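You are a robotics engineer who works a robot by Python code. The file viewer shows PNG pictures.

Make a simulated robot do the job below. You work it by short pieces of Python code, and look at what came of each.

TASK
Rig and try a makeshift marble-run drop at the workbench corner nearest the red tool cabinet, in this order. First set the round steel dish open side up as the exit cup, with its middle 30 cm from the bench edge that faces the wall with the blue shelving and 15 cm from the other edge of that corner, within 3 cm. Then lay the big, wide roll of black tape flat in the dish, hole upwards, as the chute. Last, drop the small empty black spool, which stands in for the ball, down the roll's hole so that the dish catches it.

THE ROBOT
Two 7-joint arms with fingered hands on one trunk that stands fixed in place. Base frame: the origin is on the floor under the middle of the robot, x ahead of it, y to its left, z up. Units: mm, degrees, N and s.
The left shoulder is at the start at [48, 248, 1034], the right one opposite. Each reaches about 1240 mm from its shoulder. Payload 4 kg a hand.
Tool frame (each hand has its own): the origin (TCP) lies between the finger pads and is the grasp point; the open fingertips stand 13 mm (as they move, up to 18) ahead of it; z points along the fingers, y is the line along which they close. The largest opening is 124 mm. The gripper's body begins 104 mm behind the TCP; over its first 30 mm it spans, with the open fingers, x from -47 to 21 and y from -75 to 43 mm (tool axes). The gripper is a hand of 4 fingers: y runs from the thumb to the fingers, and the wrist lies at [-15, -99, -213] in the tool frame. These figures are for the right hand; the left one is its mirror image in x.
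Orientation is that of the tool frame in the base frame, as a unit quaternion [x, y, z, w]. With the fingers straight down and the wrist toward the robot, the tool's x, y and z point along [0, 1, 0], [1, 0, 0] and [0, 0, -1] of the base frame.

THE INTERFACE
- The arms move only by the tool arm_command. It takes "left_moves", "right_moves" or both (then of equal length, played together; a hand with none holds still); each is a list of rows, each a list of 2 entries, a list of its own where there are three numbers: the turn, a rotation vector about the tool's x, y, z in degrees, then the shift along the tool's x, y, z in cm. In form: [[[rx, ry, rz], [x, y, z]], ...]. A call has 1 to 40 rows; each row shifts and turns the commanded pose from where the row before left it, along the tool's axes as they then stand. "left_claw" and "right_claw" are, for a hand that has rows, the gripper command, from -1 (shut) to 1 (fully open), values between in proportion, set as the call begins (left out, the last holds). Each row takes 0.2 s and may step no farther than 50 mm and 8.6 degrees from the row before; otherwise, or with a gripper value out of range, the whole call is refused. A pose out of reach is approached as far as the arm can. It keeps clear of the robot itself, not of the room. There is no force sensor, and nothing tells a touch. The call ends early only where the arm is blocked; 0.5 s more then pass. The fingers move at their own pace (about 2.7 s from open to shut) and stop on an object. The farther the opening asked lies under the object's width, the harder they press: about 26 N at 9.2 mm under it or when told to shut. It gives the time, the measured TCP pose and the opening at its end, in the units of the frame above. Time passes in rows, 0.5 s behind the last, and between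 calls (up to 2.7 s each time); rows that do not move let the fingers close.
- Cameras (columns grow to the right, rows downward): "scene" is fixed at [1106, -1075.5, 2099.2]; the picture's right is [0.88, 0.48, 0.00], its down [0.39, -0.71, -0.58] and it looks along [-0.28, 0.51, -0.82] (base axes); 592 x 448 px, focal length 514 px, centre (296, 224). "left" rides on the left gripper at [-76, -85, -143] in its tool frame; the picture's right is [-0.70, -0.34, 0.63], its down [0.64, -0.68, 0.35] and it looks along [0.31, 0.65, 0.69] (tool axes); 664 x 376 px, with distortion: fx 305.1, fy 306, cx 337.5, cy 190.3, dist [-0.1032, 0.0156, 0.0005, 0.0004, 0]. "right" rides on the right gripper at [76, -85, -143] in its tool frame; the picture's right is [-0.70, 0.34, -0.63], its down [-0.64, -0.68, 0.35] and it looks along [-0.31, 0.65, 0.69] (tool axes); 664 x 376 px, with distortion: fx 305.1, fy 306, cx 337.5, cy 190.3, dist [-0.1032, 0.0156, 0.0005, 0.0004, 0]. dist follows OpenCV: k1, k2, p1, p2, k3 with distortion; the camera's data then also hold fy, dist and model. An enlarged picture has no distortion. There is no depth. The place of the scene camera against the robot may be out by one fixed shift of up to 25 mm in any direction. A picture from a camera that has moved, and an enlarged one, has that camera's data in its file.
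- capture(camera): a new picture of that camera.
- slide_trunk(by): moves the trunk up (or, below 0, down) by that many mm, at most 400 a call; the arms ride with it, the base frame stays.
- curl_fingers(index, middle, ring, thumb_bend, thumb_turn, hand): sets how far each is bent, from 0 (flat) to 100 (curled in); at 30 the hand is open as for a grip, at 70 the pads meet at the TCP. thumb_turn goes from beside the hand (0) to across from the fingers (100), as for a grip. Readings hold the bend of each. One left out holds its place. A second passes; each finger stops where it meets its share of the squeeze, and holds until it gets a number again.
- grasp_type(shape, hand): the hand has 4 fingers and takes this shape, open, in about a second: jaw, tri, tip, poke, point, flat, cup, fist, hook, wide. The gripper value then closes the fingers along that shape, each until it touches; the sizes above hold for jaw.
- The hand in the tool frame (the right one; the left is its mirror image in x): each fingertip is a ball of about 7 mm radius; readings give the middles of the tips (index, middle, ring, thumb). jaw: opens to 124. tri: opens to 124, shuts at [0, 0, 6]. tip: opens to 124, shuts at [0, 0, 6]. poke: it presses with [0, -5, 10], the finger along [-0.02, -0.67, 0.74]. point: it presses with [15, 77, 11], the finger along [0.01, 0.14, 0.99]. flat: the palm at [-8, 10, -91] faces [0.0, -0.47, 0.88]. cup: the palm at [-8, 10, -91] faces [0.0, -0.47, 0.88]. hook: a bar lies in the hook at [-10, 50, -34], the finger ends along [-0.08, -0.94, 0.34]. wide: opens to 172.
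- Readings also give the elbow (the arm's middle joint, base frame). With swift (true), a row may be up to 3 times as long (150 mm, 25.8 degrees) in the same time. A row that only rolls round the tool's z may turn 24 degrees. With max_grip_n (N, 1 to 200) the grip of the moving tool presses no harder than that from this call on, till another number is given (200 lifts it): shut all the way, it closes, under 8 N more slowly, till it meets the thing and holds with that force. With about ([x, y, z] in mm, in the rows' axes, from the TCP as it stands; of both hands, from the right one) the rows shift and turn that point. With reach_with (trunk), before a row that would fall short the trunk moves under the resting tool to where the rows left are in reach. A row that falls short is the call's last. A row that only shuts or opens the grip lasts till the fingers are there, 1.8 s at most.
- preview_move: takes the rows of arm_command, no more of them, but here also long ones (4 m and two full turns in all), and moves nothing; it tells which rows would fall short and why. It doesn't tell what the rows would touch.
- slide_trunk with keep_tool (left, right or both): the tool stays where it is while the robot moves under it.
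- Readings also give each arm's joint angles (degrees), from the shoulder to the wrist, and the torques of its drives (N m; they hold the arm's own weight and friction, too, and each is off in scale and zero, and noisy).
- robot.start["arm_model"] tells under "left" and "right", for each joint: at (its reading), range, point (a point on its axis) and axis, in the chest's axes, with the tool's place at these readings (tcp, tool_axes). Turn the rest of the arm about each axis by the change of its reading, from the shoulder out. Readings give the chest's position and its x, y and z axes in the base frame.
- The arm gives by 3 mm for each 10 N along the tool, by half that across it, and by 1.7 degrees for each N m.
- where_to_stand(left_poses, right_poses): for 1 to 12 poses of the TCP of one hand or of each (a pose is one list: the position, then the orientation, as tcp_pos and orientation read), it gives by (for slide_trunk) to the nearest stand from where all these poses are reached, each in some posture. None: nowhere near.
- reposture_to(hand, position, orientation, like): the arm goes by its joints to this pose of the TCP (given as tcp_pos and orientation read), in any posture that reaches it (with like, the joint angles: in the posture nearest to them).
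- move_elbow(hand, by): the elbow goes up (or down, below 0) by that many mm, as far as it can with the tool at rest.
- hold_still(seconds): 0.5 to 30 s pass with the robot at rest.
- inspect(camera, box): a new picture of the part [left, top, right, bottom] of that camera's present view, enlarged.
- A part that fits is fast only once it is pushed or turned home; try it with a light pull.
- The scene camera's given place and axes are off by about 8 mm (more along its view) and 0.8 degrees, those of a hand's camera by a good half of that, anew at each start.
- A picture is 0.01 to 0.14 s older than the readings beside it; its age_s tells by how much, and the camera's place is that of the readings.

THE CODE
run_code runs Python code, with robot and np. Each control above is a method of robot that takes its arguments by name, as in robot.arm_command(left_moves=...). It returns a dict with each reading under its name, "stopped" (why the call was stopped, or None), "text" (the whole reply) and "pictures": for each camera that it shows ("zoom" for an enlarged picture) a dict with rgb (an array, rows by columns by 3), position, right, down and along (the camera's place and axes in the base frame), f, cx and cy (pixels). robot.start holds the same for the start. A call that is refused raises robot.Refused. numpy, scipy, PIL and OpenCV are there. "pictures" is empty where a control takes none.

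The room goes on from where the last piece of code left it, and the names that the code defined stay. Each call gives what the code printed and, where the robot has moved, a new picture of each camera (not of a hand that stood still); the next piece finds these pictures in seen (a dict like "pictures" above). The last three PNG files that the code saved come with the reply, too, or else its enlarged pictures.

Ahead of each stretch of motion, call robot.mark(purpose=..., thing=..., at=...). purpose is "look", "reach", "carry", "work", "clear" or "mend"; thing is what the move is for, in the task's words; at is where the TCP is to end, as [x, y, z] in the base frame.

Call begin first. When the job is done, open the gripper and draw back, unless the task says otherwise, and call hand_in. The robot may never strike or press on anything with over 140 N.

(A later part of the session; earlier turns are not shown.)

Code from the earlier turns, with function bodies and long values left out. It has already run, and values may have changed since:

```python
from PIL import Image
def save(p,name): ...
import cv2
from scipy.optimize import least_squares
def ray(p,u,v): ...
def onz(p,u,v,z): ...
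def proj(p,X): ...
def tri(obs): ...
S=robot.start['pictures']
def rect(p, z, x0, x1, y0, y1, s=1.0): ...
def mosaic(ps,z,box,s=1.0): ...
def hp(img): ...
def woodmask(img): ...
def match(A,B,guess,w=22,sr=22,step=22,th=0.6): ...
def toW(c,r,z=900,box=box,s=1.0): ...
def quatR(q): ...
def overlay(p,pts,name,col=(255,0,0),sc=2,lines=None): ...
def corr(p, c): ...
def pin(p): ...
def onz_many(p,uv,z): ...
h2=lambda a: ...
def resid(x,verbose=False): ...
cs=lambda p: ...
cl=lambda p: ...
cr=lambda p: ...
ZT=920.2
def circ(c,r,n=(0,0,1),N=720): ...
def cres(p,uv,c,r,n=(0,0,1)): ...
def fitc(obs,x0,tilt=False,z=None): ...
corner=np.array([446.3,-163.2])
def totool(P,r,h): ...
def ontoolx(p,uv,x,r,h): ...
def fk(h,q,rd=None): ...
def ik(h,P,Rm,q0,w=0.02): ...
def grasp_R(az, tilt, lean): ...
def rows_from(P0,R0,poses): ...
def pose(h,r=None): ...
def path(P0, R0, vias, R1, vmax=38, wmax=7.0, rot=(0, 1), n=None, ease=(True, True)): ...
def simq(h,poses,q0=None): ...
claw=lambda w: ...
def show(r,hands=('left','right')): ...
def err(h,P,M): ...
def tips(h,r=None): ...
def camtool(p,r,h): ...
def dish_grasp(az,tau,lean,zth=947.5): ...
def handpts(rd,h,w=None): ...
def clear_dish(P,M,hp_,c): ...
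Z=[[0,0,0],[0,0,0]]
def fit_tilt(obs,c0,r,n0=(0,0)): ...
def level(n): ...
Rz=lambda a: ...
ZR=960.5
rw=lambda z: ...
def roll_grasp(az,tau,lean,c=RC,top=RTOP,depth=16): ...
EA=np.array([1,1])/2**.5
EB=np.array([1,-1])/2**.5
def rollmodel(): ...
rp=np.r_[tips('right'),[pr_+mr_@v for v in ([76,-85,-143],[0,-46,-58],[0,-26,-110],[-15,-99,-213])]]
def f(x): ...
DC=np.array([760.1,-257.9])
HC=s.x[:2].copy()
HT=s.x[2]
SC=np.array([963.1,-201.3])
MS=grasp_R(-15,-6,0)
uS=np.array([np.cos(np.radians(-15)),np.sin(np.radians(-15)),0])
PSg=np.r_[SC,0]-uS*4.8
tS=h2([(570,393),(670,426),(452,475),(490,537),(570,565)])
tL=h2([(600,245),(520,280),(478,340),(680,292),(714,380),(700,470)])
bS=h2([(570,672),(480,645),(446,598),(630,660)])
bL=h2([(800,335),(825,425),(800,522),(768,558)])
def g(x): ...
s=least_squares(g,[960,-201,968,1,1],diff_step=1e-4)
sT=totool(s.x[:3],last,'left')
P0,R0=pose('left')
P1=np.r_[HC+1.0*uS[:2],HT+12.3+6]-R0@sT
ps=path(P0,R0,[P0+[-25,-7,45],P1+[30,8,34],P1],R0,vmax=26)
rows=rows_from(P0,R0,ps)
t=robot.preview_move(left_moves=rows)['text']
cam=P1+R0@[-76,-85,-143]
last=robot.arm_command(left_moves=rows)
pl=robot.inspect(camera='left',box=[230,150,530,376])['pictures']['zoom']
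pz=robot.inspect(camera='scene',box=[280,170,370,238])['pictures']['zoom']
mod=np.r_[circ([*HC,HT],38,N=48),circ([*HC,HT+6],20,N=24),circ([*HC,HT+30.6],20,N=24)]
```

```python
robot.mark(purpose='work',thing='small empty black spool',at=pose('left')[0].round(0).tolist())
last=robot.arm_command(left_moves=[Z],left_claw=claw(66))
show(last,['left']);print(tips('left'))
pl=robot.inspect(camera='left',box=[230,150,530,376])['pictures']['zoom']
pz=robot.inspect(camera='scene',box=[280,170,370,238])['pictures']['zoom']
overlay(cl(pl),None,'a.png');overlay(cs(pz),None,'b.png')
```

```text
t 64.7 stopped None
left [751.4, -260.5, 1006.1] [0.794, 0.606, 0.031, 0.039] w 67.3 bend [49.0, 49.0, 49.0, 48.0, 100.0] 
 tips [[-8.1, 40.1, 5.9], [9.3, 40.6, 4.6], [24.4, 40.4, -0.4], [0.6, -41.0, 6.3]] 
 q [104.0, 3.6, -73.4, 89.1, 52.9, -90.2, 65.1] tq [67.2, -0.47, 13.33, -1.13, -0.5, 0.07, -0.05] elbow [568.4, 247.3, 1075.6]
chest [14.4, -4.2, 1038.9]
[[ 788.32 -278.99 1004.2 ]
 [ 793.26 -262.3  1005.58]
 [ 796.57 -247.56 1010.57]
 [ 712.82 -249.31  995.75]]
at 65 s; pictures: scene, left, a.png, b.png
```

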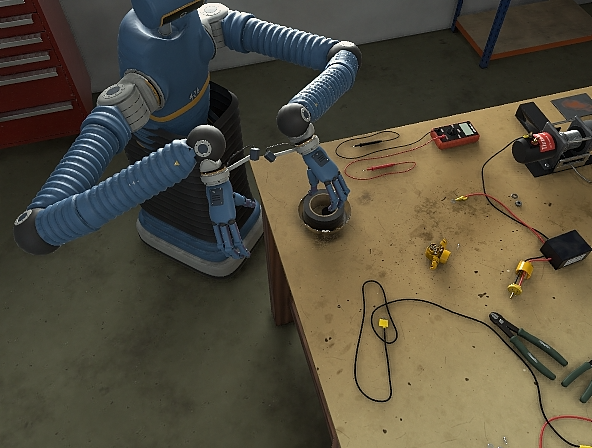

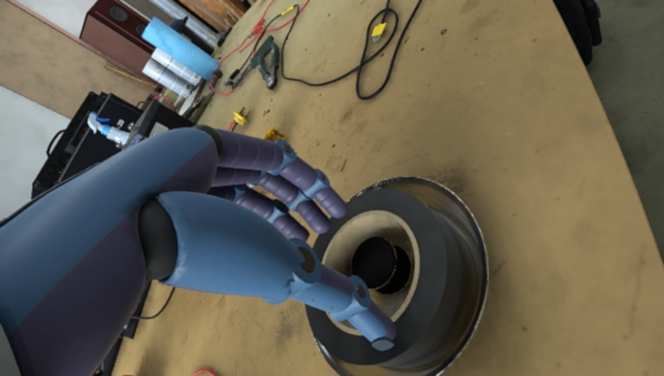

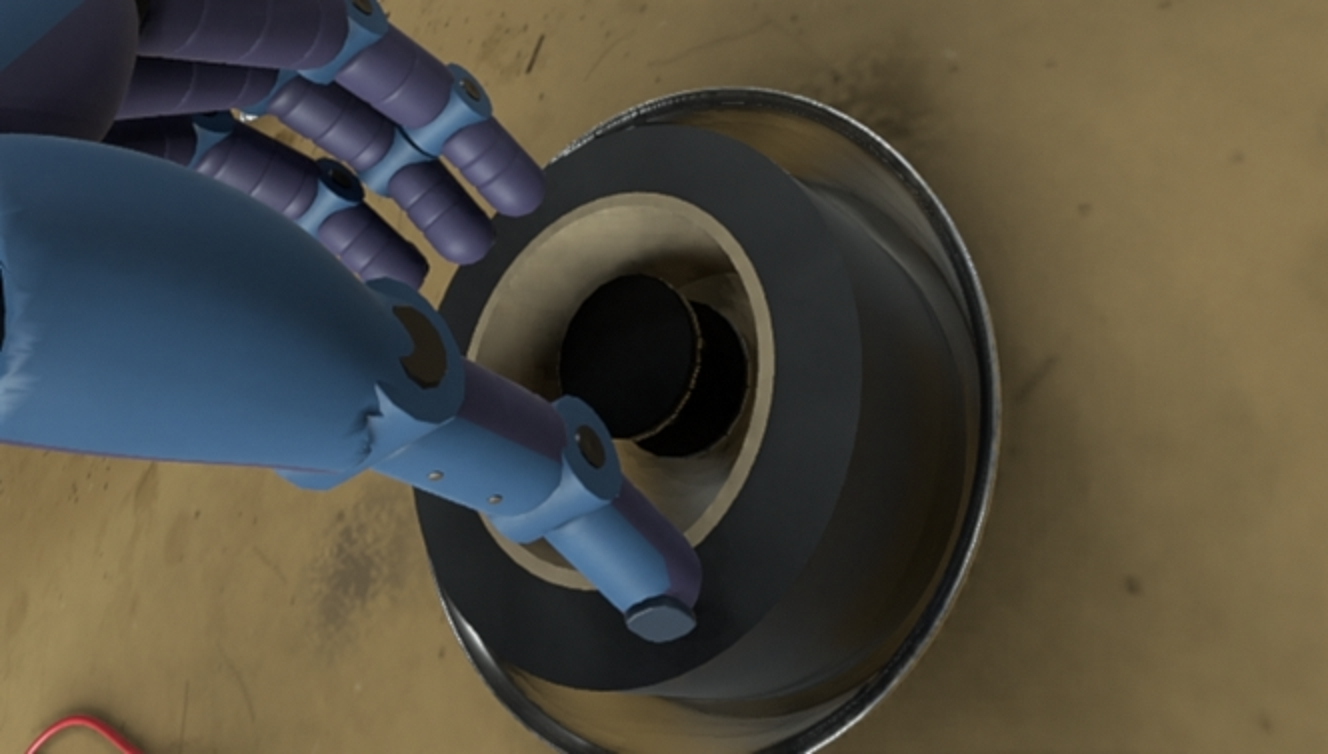

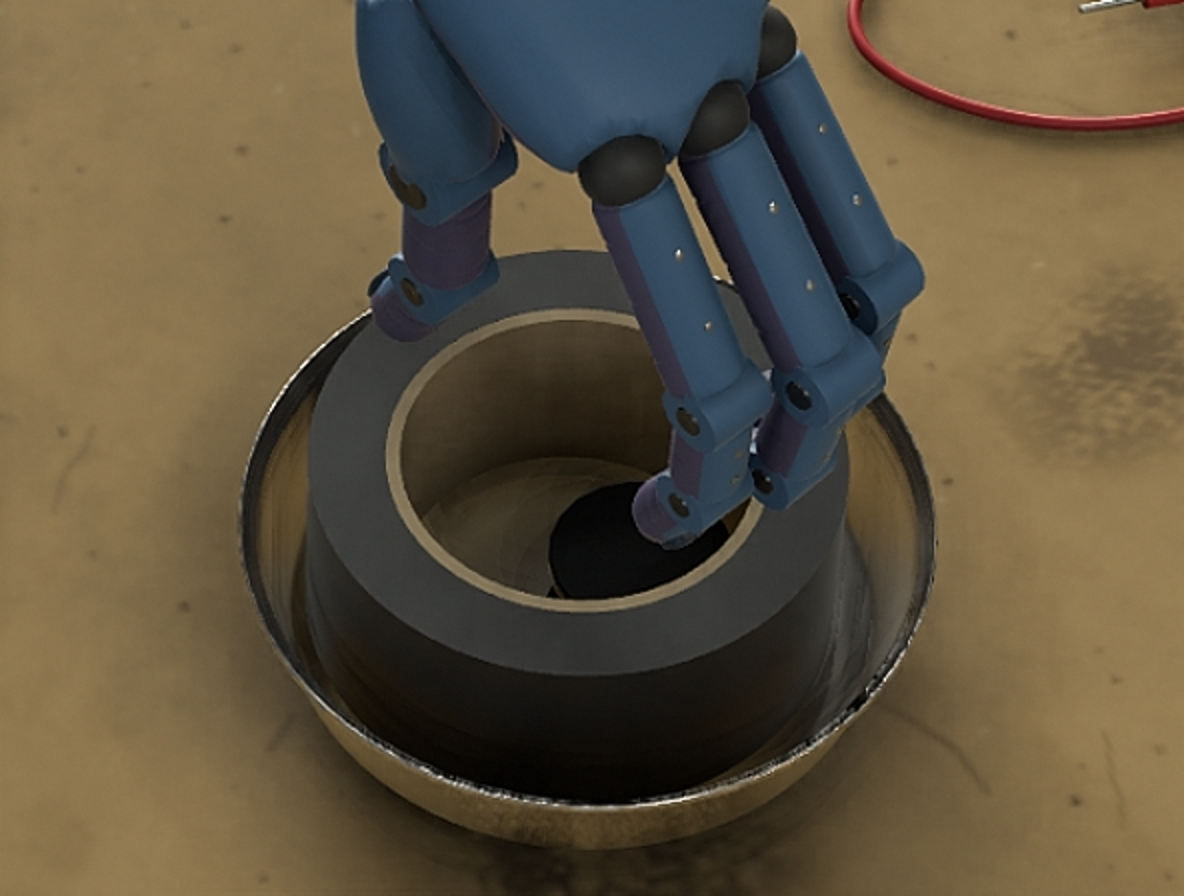

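```python
P0,R0=pose('left');P1=np.array([755,-130,1150.])
ps=path(P0,R0,[P0+[0,5,85],P1],R0,vmax=36)
rows=rows_from(P0,R0,ps);t=robot.preview_move(left_moves=rows)['text'];print(t)
assert 'every row is in reach' in t
robot.mark(purpose='clear',thing='small empty black spool',at=P1.tolist())
last=robot.arm_command(left_moves=rows,left_claw=1)
show(last)
pz=robot.inspect(camera='scene',box=[280,175,370,243])['pictures']['zoom']
overlay(cs(pz),np.r_[circ([*DC,ZR],75,N=60),circ([*HC,HT],38,N=40)],'a.png')
SZ3=[robot.inspect(camera='scene',box=[l,t,l+116,t+88])['pictures']['zoom'] for l in (230,340,450) for t in (110,195,280,360)]
sc=robot.capture(camera='scene')['pictures']['scene']
Image.fromarray(mosaic([cs(sc)]+[cs(p) for p in SZ3],ZT,(430,1330,-850,250))).save('ms3.png')
dif=np.abs(cv2.GaussianBlur(sc['rgb'],(0,0),0.8).astype(int)-cv2.GaussianBlur(S['scene']['rgb'],(0,0),0.8).astype(int)).max(2)
Image.fromarray(np.clip(dif*4,0,255).astype(np.uint8)).resize((1184,896)).save('dif.png')
print('from shelf edge',(DC-corner)@EB,'from other edge',(DC-corner)@EA)
```

```text
every row is in reach
left fingertips at the last pose, as now bent (base frame): [[790.0, -148.0, 1150.0], [794.0, -131.0, 1150.0], [799.0, -116.0, 1155.0], [714.0, -119.0, 1140.0]]
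t 66.8 stopped None
left [753.6, -131.5, 1150.3] [0.794, 0.606, 0.031, 0.039] w 120.1 bend [30.0, 30.0, 30.0, 32.0, 98.0] 
 tips [[-7.6, 69.4, 4.9], [9.0, 69.8, 5.0], [25.5, 69.4, 0.3], [0.4, -68.8, 0.8]] 
 q [110.7, 13.7, -64.8, 92.3, 62.2, -96.1, 56.7] tq [66.47, 0.26, 12.18, -1.72, -0.42, 0.17, 0.01] elbow [554.0, 336.8, 1137.6]
right [663.8, -487.5, 1088.0] [0.964, 0.186, 0.165, -0.095] w 123.4 bend [30.0, 30.0, 30.0, 30.0, 98.0] 
 tips [[7.9, 69.0, 5.6], [-9.6, 68.5, 5.0], [-26.1, 69.7, -0.1], [0.1, -68.9, 1.2]] 
 q [118.3, 73.8, -77.5, 115.1, 71.0, -105.6, 107.8] tq [25.67, -9.83, 14.6, -2.96, -0.41, -0.1, -0.1] elbow [214.9, -735.2, 1096.0]
chest [14.2, -3.4, 1036.8]
from shelf edge 288.85312011470467 from other edge 154.92709575797258
at 67 s; pictures: scene, left, a.png, ms3.png, dif.png
```

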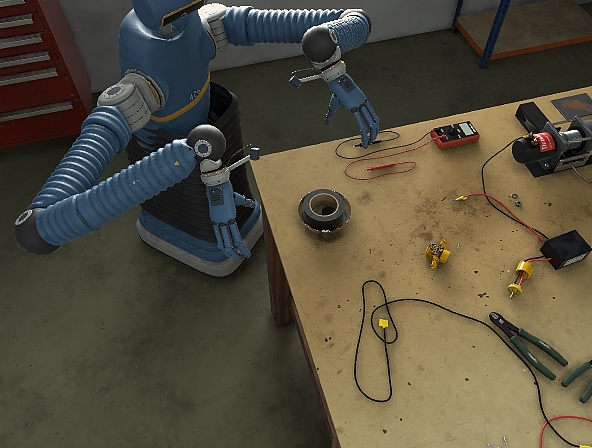

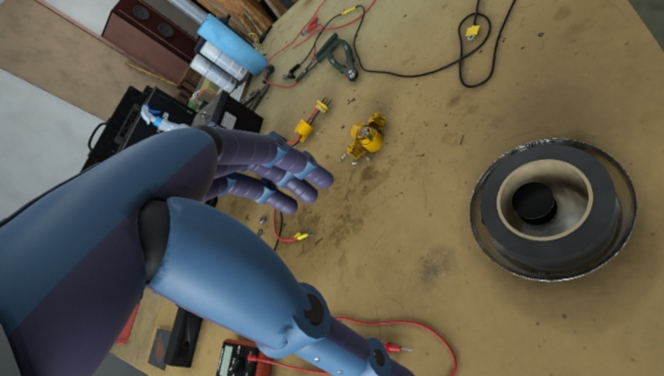

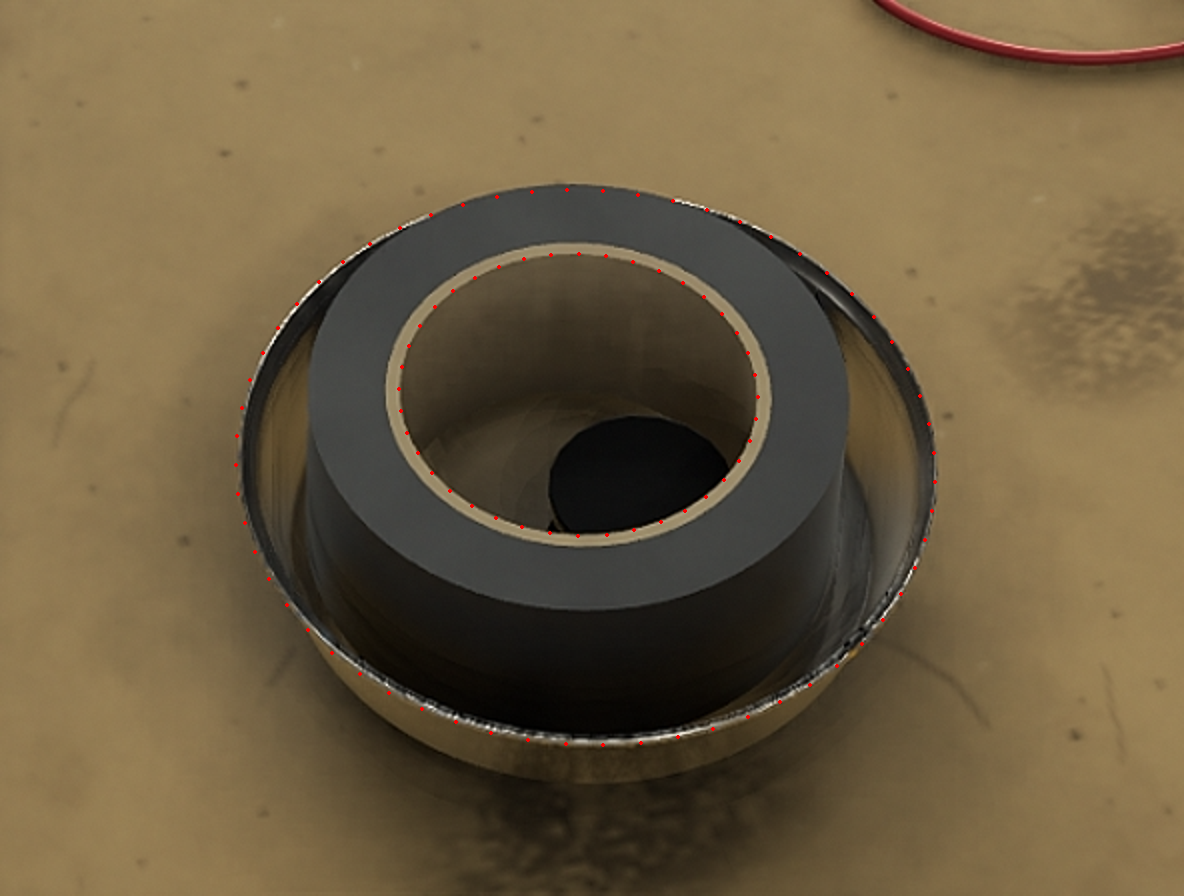

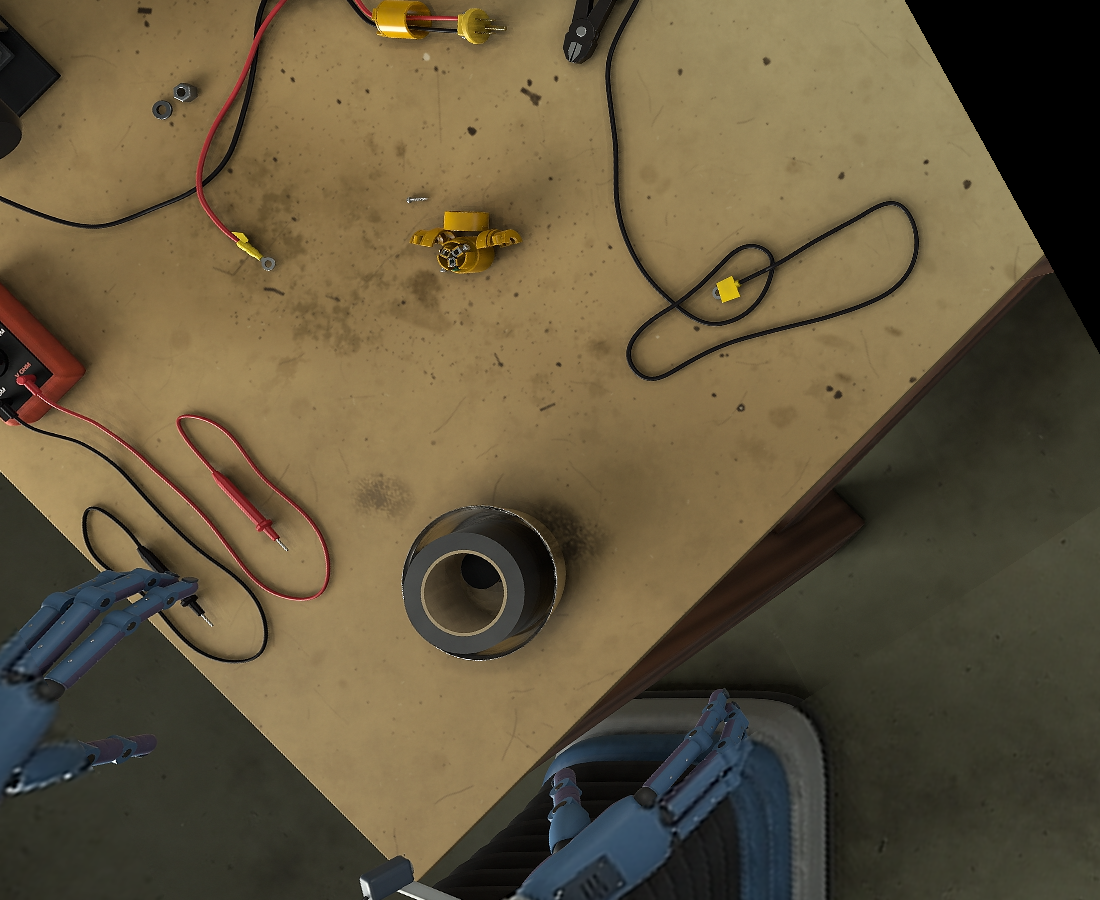

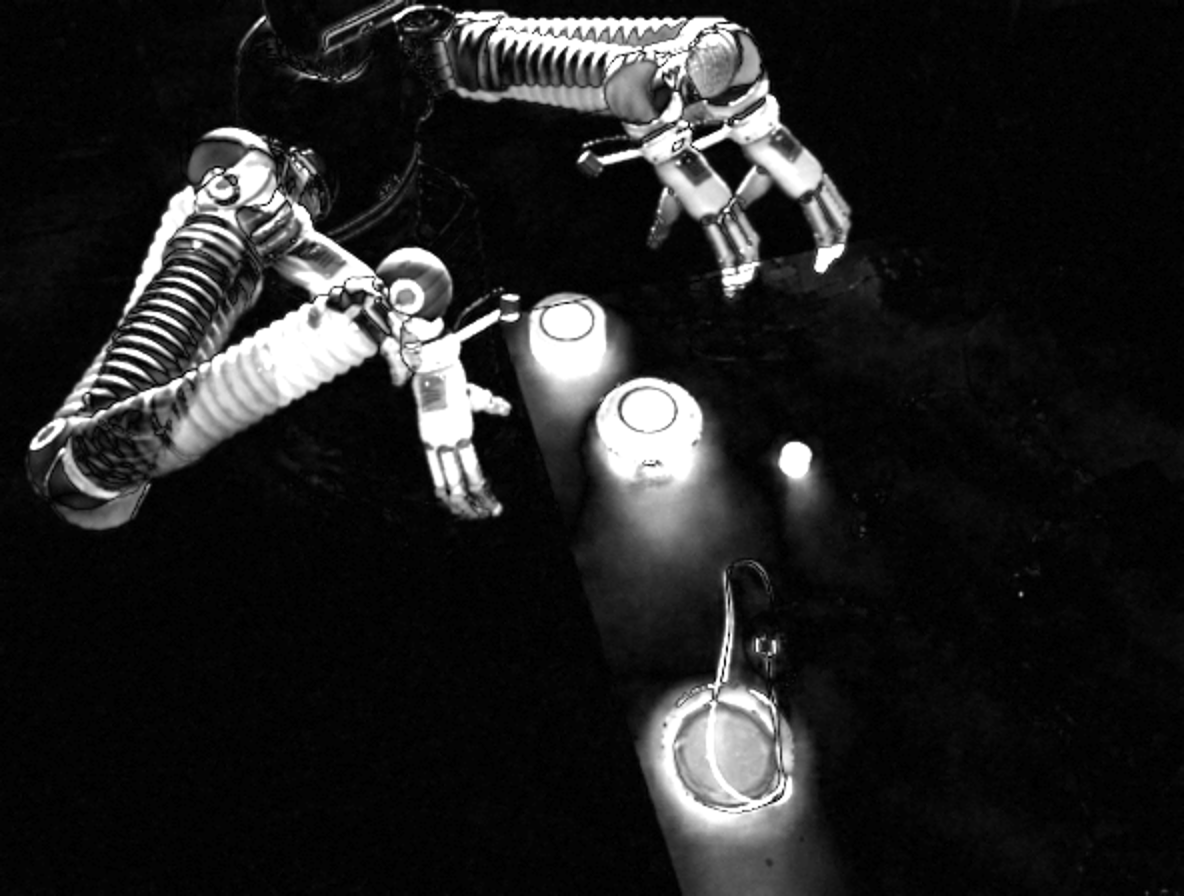

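Request:
hand_in()

```text
Handed in.
```

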